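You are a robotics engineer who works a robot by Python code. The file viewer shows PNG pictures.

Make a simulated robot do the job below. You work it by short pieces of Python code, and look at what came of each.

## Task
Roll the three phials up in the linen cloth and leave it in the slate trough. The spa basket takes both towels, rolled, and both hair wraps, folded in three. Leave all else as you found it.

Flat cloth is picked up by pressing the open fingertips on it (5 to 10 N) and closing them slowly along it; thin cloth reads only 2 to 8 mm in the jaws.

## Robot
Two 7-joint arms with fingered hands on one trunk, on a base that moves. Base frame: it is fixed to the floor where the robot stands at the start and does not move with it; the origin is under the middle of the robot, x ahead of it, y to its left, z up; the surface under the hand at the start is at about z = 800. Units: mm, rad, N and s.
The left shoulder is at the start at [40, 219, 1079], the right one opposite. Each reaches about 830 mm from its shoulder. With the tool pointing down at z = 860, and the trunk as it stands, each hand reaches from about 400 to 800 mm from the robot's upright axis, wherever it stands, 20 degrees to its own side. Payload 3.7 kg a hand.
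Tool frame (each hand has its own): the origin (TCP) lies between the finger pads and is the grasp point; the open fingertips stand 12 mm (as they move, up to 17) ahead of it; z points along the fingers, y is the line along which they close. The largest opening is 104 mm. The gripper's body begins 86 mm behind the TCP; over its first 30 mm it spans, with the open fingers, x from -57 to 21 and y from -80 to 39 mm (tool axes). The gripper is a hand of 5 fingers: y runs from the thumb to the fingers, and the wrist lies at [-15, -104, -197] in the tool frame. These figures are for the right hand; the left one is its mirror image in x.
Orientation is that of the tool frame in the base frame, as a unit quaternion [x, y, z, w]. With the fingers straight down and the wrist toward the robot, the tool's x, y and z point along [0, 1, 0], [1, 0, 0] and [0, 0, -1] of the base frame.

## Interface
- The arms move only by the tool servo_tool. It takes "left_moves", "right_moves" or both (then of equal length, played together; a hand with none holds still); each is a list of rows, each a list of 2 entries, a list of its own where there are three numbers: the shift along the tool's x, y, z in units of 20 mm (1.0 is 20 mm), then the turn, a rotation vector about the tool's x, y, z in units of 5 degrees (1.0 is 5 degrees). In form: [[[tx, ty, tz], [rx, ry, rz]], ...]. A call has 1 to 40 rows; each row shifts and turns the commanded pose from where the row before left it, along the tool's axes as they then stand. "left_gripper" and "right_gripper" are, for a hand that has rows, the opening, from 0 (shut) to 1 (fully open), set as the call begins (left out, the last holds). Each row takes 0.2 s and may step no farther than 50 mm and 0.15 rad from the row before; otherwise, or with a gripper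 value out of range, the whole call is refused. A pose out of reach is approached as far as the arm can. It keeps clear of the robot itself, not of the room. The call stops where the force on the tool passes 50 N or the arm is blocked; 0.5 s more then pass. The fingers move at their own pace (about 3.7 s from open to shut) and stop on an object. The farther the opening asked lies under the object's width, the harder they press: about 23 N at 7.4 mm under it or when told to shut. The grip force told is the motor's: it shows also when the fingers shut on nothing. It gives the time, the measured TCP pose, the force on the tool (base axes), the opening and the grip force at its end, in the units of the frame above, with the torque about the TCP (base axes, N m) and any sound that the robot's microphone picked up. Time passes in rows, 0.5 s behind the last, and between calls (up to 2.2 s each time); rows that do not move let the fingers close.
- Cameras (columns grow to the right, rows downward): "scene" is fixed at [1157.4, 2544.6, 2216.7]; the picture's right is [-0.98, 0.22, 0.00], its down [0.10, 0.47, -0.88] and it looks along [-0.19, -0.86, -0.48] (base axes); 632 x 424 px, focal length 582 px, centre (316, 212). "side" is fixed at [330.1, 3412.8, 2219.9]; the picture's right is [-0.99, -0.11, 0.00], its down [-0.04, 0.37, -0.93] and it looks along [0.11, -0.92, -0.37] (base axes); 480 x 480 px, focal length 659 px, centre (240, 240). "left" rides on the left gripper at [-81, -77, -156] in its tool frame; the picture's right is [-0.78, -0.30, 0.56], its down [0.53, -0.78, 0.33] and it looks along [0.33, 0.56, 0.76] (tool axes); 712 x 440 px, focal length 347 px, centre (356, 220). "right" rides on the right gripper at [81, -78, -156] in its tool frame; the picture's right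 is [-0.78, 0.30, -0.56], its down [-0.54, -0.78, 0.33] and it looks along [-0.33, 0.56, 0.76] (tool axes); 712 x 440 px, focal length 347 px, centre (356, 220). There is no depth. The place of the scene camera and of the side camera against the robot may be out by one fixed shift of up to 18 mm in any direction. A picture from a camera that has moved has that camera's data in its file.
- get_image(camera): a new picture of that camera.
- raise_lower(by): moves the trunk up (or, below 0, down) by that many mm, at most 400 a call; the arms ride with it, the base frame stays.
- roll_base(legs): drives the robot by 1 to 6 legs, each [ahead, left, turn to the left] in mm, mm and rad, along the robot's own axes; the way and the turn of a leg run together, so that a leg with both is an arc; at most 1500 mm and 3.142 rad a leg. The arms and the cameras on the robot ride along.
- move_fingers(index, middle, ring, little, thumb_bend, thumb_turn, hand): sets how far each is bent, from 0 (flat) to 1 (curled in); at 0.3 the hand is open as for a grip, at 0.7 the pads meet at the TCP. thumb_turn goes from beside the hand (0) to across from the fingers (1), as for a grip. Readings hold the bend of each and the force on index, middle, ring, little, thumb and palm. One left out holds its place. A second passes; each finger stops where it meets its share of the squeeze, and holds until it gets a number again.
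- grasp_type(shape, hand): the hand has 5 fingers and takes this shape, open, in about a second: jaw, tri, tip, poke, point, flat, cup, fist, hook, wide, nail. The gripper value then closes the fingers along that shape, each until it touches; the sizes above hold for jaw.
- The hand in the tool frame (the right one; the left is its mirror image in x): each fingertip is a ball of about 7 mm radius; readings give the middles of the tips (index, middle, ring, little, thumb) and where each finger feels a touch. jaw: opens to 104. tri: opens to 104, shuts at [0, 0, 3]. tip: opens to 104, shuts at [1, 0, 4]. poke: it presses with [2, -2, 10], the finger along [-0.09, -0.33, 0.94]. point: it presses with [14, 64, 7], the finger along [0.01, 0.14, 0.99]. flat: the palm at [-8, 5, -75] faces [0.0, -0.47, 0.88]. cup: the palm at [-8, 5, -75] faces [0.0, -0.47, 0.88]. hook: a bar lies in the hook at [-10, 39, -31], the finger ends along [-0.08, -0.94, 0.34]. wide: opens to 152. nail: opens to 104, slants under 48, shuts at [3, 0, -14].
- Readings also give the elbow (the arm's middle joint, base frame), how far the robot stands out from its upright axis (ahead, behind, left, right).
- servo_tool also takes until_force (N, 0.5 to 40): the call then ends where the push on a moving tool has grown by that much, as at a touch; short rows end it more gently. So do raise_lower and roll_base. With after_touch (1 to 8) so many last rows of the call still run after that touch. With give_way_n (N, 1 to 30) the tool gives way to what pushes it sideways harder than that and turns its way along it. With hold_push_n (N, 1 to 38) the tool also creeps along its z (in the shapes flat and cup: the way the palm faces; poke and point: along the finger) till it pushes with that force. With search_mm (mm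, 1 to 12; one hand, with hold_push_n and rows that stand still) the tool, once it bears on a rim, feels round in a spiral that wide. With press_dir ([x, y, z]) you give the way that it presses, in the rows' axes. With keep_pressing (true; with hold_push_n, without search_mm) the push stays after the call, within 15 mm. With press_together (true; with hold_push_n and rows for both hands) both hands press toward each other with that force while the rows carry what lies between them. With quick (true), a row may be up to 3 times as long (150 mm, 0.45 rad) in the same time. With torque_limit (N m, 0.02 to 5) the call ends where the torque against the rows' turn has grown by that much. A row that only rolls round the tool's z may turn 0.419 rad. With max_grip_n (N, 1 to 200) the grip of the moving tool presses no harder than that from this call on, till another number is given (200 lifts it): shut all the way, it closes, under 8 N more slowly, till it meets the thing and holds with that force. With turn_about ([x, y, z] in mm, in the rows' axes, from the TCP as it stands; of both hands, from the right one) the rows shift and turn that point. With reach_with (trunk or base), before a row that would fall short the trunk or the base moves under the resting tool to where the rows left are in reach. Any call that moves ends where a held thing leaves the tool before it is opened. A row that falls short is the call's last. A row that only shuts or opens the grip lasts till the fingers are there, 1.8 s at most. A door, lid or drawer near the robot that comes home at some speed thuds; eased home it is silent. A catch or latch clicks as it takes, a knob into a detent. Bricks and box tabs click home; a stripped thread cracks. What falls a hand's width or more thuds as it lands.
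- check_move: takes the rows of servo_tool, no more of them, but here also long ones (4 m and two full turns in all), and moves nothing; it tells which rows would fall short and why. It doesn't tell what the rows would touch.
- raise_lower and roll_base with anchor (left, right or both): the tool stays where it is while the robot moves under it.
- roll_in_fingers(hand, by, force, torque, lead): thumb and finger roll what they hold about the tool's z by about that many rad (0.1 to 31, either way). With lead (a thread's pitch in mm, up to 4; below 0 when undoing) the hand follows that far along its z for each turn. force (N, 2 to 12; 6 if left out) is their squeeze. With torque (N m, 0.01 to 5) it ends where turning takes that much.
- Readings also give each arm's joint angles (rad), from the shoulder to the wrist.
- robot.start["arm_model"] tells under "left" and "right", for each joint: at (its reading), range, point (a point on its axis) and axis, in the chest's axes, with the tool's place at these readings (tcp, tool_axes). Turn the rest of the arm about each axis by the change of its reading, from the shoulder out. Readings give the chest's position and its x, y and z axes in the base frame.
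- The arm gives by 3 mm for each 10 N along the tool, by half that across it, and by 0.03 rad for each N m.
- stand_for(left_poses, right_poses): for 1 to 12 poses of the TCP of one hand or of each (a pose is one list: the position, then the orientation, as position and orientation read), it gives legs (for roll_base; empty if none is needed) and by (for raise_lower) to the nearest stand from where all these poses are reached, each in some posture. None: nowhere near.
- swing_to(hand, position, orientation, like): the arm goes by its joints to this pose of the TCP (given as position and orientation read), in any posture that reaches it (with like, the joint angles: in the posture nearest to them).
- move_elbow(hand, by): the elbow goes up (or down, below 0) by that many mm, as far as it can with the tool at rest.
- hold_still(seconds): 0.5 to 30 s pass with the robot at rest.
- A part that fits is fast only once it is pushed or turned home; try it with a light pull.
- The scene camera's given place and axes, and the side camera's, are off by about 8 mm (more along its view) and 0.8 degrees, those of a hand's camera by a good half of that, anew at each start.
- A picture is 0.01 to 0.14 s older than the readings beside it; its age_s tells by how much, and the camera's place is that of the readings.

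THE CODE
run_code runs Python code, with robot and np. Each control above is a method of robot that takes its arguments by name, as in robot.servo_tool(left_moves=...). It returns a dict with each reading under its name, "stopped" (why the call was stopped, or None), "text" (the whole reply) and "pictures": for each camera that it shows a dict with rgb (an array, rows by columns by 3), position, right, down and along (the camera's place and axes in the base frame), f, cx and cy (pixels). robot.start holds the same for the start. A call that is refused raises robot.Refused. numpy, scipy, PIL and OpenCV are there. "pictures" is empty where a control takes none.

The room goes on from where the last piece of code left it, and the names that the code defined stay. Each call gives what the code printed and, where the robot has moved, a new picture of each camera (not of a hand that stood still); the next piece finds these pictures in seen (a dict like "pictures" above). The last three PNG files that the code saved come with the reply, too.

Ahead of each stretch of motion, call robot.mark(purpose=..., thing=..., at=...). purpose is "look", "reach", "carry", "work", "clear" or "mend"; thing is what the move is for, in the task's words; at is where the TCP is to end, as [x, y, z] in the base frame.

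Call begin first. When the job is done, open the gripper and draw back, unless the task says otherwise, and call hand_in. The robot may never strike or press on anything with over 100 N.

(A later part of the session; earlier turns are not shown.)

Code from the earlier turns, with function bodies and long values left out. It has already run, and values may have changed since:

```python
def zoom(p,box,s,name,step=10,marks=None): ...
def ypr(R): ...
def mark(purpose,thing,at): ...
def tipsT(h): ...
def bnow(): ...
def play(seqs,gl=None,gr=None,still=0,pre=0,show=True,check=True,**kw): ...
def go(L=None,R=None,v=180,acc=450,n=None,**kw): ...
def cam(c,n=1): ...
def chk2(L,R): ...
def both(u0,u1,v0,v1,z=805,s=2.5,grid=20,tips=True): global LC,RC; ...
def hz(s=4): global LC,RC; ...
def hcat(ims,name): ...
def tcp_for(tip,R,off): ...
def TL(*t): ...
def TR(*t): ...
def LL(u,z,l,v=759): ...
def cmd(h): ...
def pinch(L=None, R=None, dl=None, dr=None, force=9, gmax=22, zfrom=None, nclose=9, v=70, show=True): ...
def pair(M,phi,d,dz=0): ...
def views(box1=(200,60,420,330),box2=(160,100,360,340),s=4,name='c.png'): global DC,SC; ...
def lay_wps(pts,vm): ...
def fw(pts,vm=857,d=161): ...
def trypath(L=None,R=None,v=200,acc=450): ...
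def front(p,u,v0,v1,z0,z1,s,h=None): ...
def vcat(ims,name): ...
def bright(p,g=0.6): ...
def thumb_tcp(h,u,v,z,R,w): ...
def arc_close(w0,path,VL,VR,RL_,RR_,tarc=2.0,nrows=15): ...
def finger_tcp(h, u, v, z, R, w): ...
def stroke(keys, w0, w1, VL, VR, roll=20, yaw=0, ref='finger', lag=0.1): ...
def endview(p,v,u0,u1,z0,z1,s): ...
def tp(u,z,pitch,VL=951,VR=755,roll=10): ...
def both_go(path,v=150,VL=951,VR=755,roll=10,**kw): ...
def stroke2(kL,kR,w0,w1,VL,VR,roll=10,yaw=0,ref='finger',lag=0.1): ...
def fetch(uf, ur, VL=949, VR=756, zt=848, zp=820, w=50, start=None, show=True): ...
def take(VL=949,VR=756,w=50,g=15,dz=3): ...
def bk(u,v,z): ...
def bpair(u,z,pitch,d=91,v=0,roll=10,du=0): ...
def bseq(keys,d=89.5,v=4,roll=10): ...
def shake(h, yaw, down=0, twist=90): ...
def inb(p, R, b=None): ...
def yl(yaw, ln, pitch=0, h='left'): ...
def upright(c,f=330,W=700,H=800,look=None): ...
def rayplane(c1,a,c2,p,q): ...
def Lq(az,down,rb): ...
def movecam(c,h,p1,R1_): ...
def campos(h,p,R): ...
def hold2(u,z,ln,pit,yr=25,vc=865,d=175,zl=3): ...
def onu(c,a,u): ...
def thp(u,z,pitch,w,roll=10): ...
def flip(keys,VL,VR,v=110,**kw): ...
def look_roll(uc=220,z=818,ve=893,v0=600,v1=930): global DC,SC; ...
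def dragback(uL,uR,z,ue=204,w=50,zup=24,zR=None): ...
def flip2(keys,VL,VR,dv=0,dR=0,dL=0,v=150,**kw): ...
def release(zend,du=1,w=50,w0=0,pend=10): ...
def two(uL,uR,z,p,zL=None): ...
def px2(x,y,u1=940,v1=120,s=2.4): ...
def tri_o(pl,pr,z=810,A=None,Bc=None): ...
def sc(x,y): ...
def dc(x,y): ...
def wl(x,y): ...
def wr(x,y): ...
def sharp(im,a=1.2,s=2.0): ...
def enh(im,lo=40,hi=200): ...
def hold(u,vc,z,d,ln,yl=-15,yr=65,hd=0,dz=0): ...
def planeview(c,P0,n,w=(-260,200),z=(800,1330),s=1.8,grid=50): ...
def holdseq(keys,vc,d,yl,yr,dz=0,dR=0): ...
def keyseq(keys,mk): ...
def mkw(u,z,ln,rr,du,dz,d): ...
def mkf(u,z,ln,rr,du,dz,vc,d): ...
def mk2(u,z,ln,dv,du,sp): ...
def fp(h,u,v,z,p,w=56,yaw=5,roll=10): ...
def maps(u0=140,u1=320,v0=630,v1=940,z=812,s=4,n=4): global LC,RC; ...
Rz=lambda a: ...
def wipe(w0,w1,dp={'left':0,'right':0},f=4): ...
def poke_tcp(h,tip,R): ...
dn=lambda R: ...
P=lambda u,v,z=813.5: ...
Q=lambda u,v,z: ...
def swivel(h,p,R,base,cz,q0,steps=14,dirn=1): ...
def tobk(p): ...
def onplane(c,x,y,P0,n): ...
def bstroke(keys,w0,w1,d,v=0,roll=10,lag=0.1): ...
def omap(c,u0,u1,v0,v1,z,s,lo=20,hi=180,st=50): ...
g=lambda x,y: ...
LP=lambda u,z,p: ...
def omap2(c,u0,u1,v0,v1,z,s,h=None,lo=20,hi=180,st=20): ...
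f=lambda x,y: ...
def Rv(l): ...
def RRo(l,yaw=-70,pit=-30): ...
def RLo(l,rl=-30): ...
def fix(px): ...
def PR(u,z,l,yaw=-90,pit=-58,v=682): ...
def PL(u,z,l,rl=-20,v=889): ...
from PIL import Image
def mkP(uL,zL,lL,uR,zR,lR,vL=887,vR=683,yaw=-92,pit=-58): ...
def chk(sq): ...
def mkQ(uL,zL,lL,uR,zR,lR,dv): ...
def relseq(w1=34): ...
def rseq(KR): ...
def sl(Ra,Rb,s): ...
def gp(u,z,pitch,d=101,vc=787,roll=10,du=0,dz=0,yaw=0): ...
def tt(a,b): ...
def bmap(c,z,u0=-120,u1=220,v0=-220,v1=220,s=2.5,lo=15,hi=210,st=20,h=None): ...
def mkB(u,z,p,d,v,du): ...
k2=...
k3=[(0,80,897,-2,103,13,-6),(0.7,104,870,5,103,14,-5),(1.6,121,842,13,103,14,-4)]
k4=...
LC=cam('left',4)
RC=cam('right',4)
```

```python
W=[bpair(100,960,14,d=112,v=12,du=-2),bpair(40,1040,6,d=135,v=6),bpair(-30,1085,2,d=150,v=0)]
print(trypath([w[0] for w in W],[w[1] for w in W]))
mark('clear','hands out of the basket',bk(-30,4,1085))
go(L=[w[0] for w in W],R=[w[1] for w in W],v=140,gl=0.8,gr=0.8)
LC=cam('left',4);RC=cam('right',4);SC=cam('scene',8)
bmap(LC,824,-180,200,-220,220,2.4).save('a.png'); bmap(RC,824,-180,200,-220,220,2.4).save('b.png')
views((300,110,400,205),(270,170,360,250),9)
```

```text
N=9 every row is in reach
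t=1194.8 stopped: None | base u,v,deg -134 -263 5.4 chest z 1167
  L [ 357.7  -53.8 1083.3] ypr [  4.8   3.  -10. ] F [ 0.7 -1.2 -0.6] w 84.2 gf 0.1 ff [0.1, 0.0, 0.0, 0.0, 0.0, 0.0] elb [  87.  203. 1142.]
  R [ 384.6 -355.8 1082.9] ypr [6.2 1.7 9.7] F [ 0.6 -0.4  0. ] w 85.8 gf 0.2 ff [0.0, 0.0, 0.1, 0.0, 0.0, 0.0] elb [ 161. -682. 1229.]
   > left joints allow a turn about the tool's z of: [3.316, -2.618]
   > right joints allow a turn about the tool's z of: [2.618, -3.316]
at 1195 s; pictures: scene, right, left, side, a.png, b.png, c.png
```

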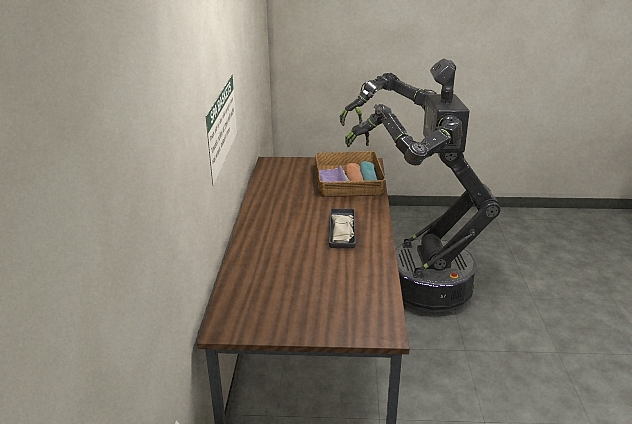

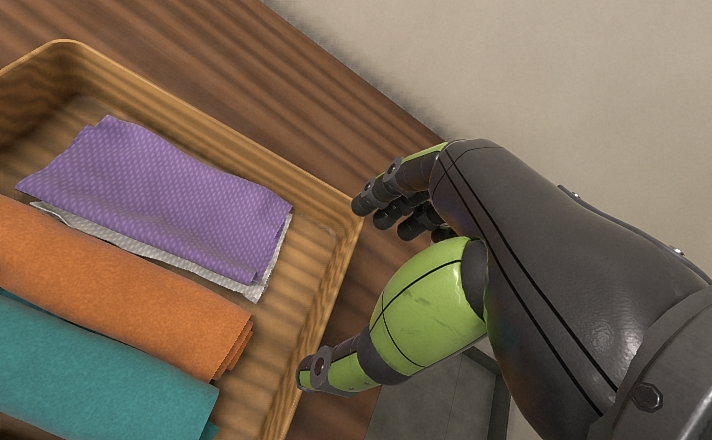

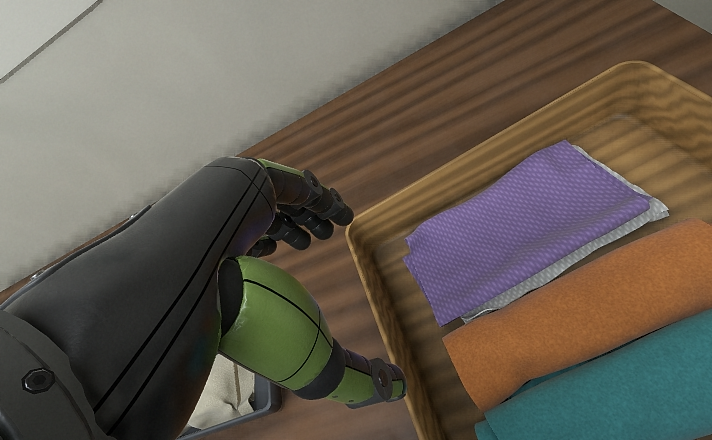

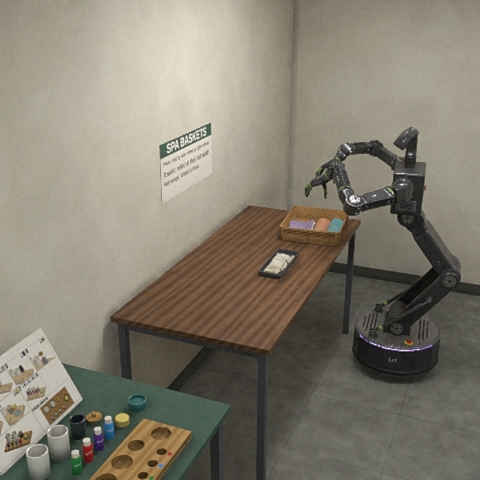

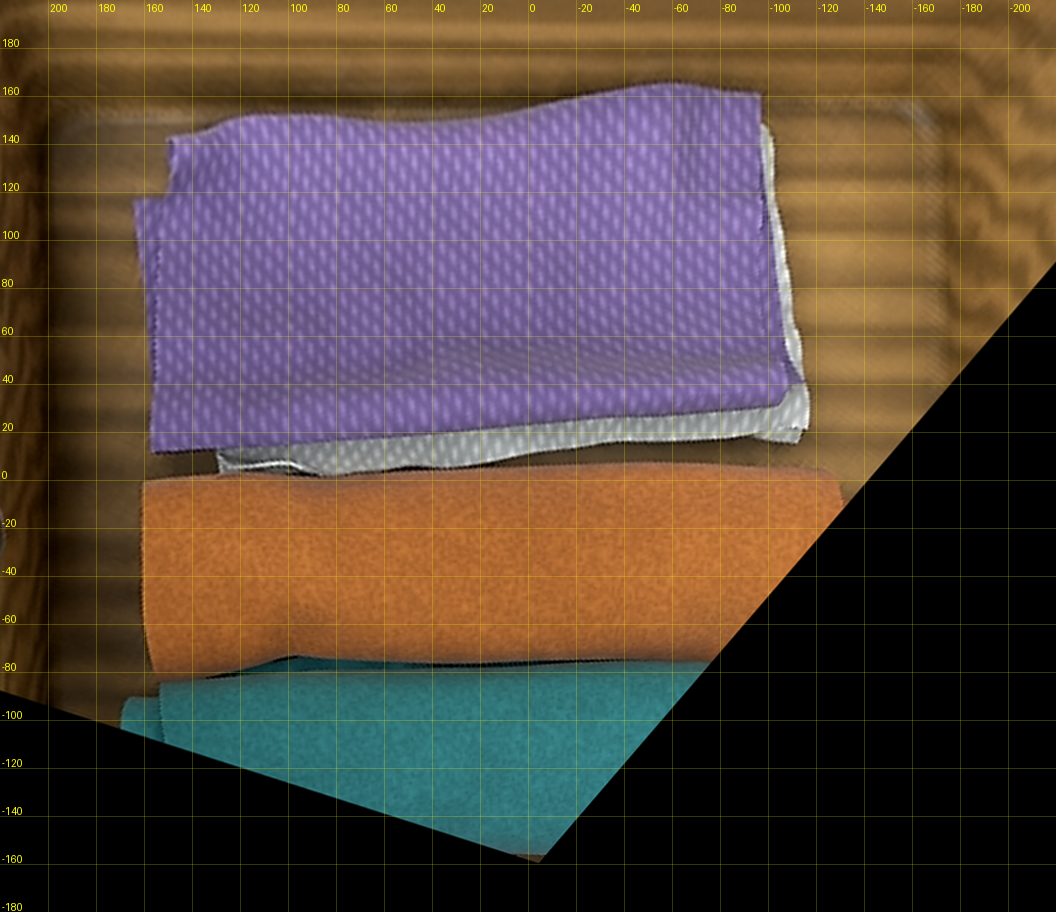

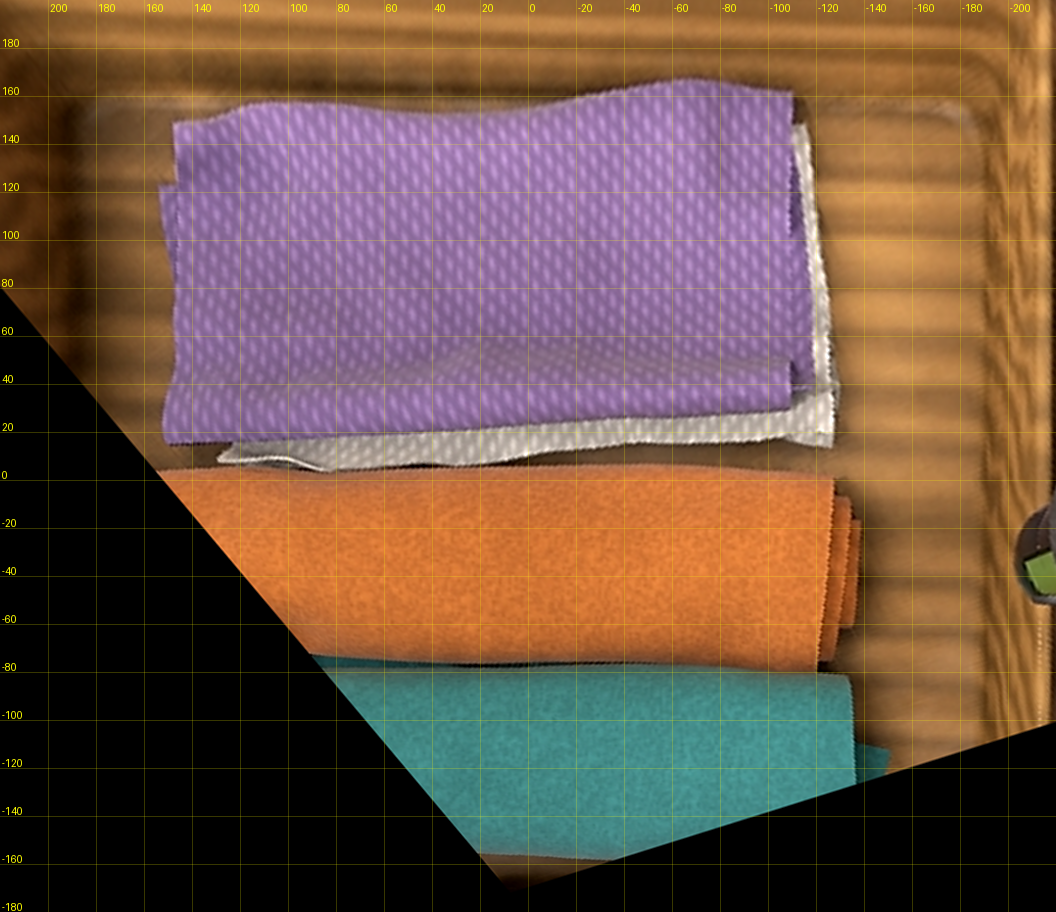

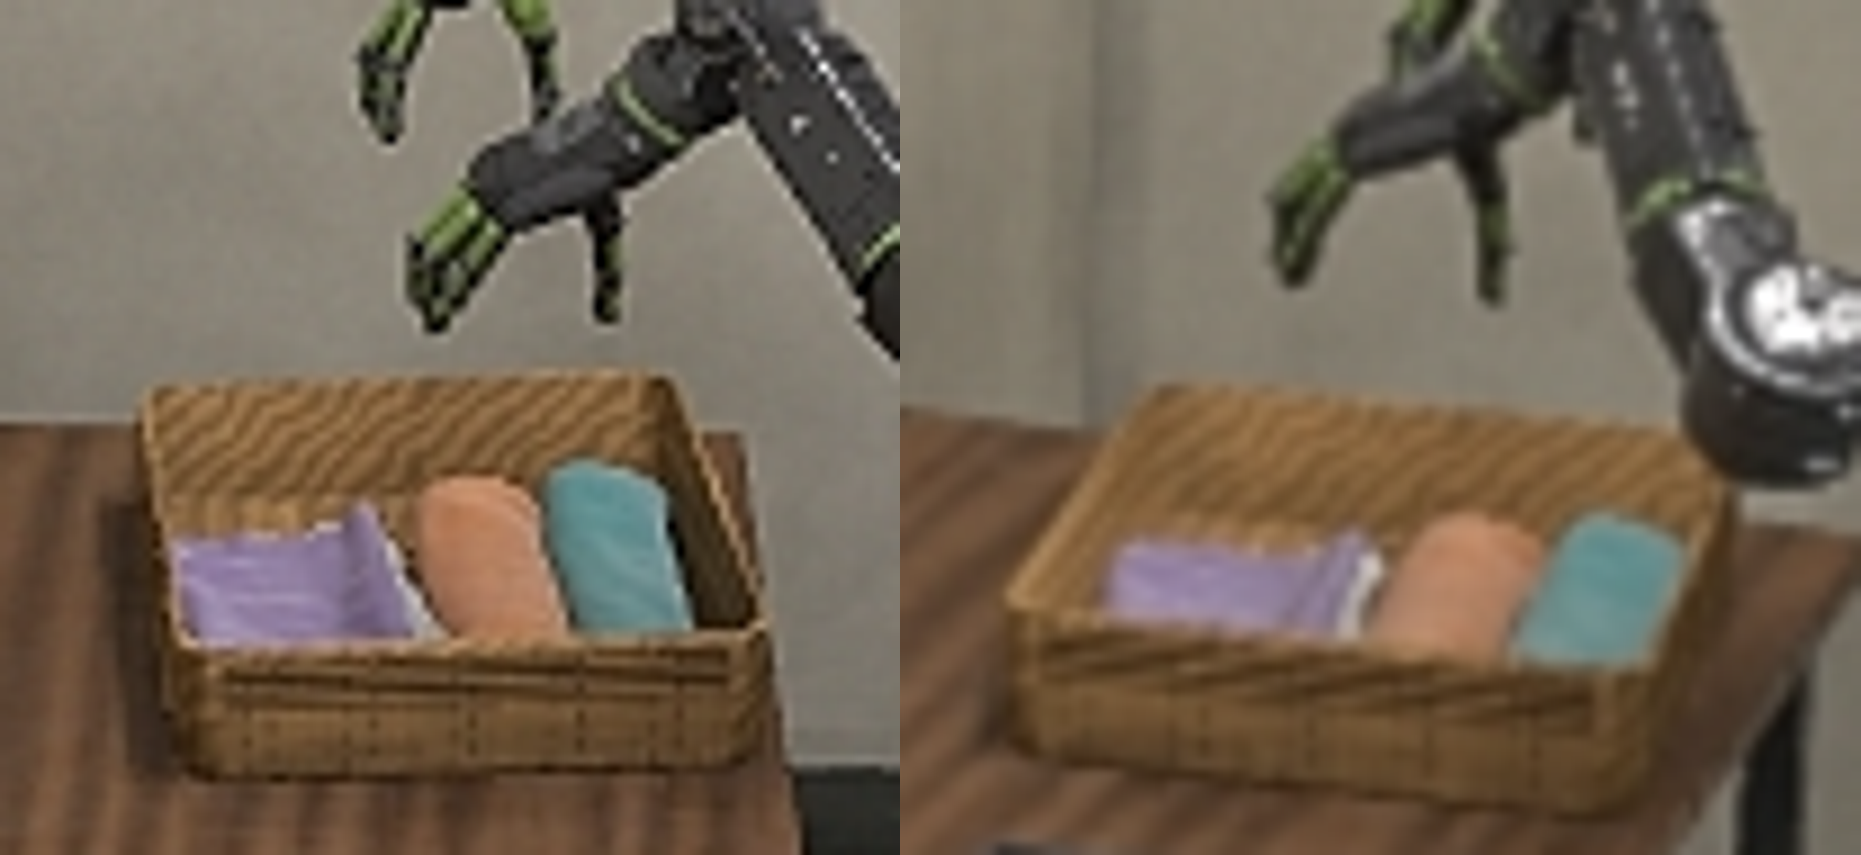

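```python
SC=cam('scene',8);DC=cam('side',8)
S0=robot.start['pictures']['scene']['rgb']; D0=robot.start['pictures']['side']['rgb']
def z_(a,box,s): 
    im=Image.fromarray(np.asarray(a).astype(np.uint8)).crop(box); return im.resize((int(im.width*s),int(im.height*s)),Image.LANCZOS)
hcat([z_(S0,(190,130,430,360),3.6),z_(SC['rgb'],(190,130,430,360),3.6)],'a.png')
hcat([z_(D0,(0,180,380,480),2.3),z_(DC['rgb'],(0,180,380,480),2.3)],'b.png')
hcat([z_(RC['rgb'],(0,90,330,440),2.6),z_(SC['rgb'],(318,200,368,256),16.25)],'c.png')
```

```text
at 1195 s; pictures: a.png, b.png, c.png
```

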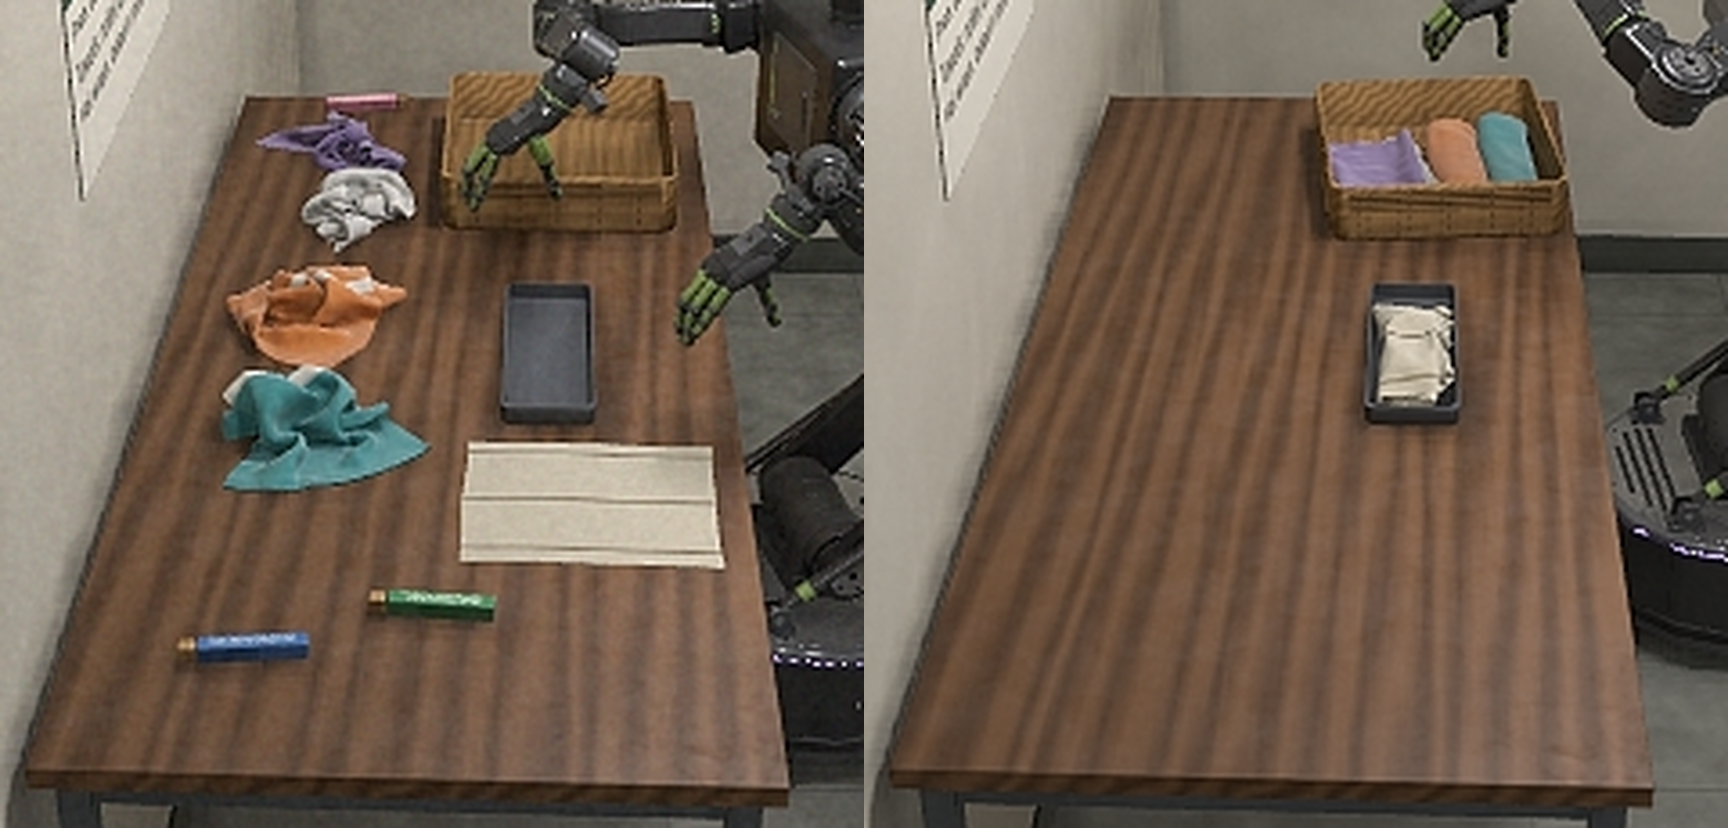

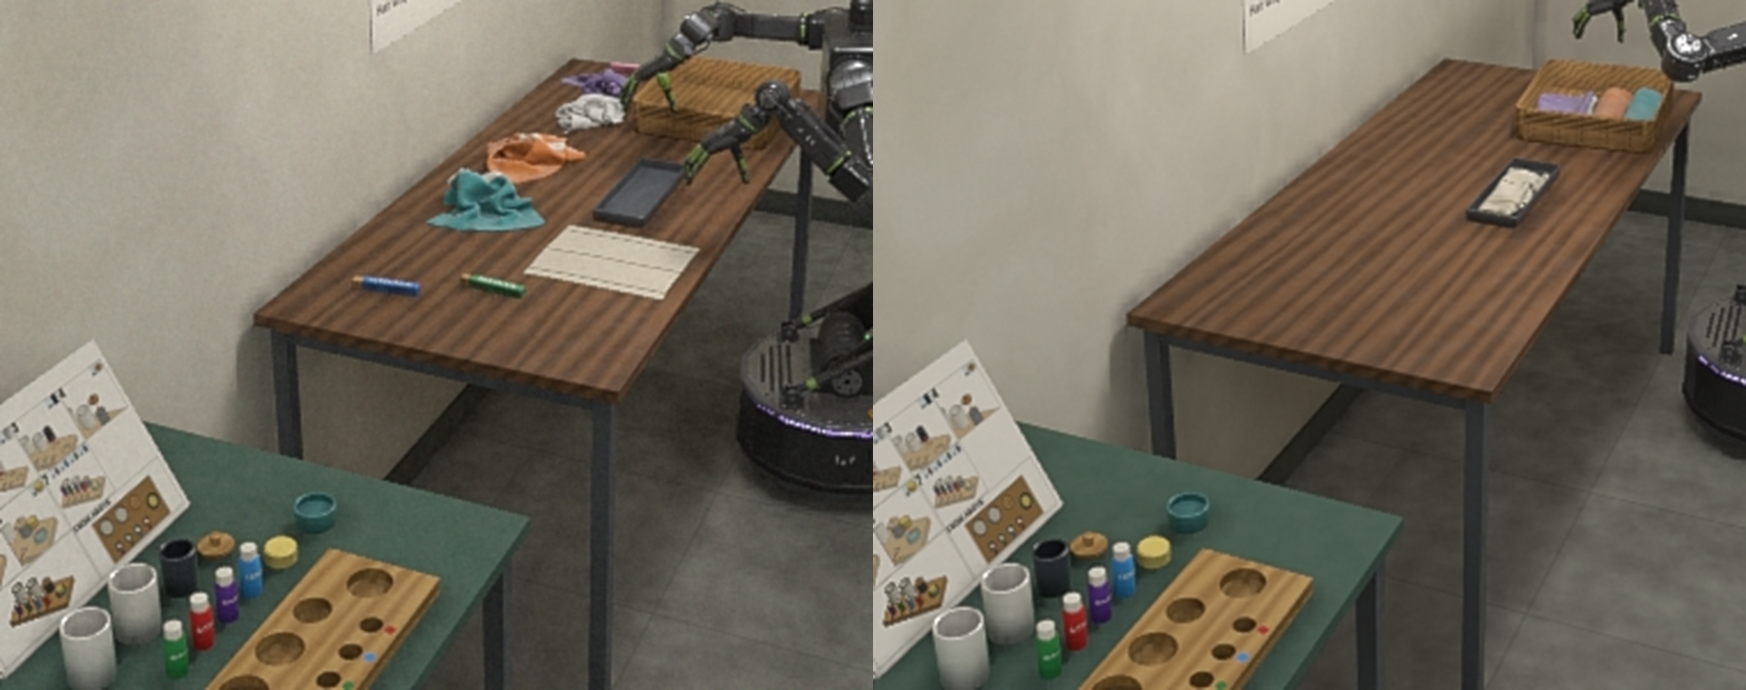

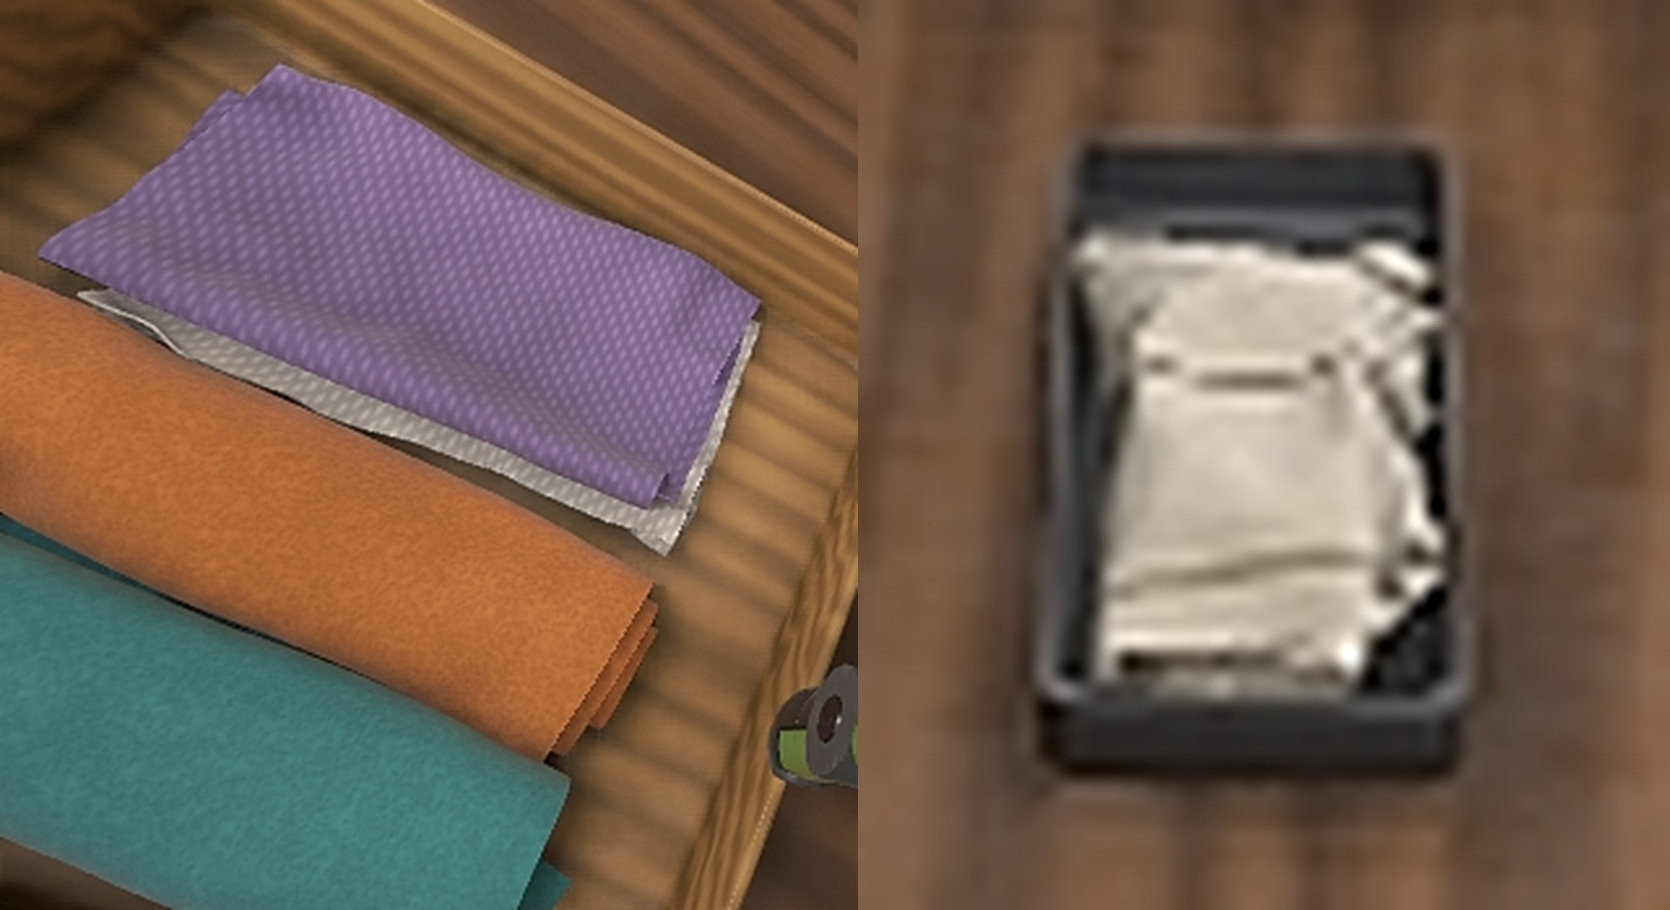

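```python
S0c=dict(SC); S0c['rgb']=S0
D0c=dict(DC); D0c['rgb']=D0
hcat([omap(S0c,160,640,-480,60,890,1.7,st=50),omap(SC,160,640,-480,60,890,1.7,st=50)],'a.png')
hcat([z_(S0,(305,142,397,204),10),z_(SC['rgb'],(305,142,397,204),10)],'b.png')
hcat([omap(D0c,160,640,-480,60,890,1.7,st=50),omap(DC,160,640,-480,60,890,1.7,st=50)],'c.png')
print(list(robot.start['pictures']))
```

```text
['scene', 'right', 'left', 'side']
at 1195 s; pictures: a.png, b.png, c.png
```

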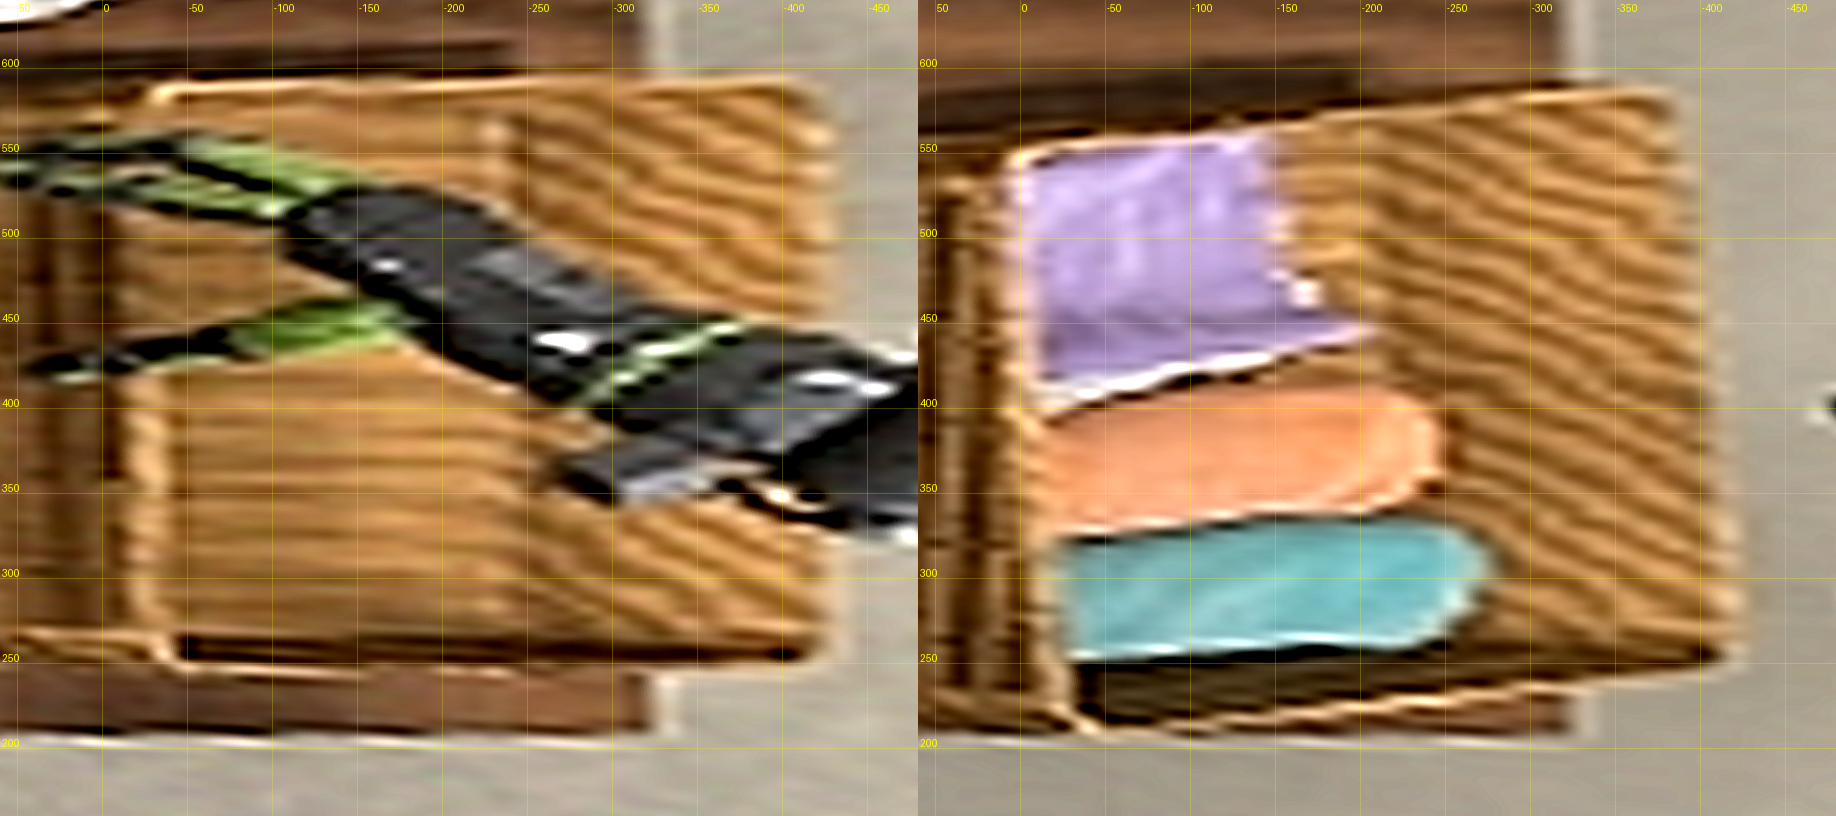

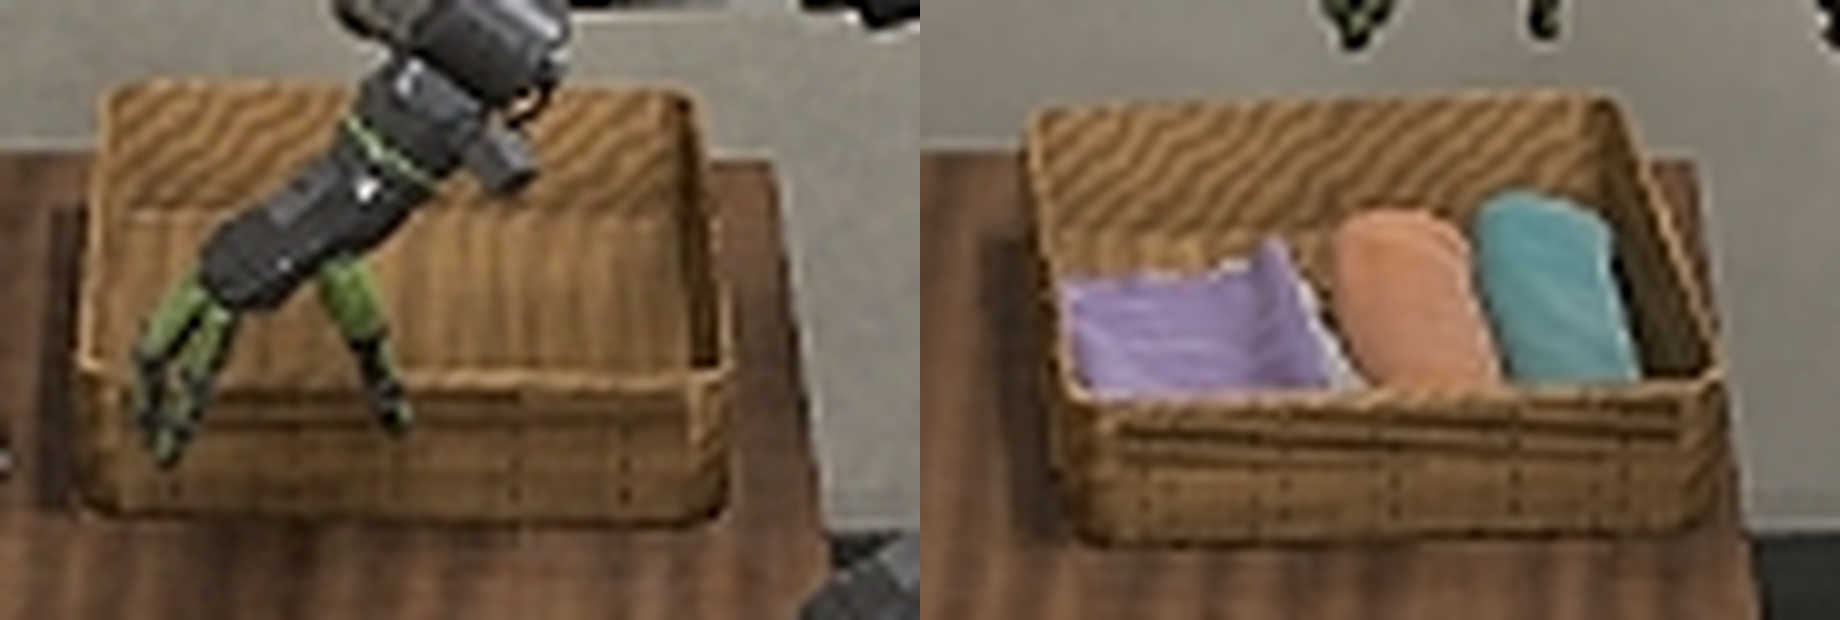

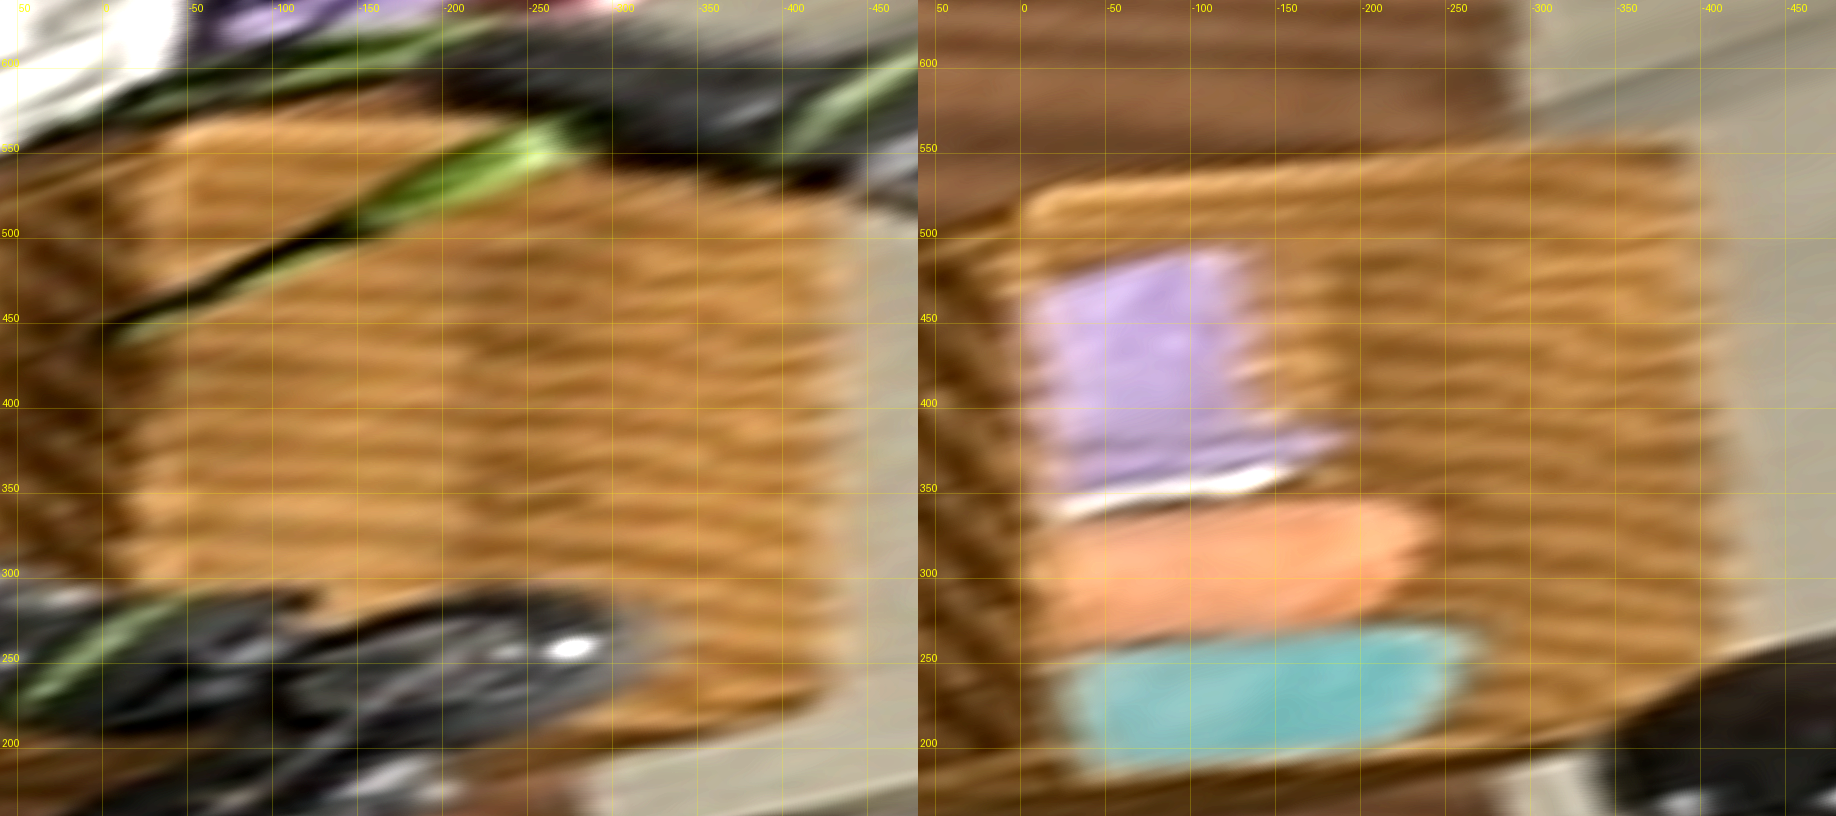

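Request:
hand_in()

```text
Handed in.
```

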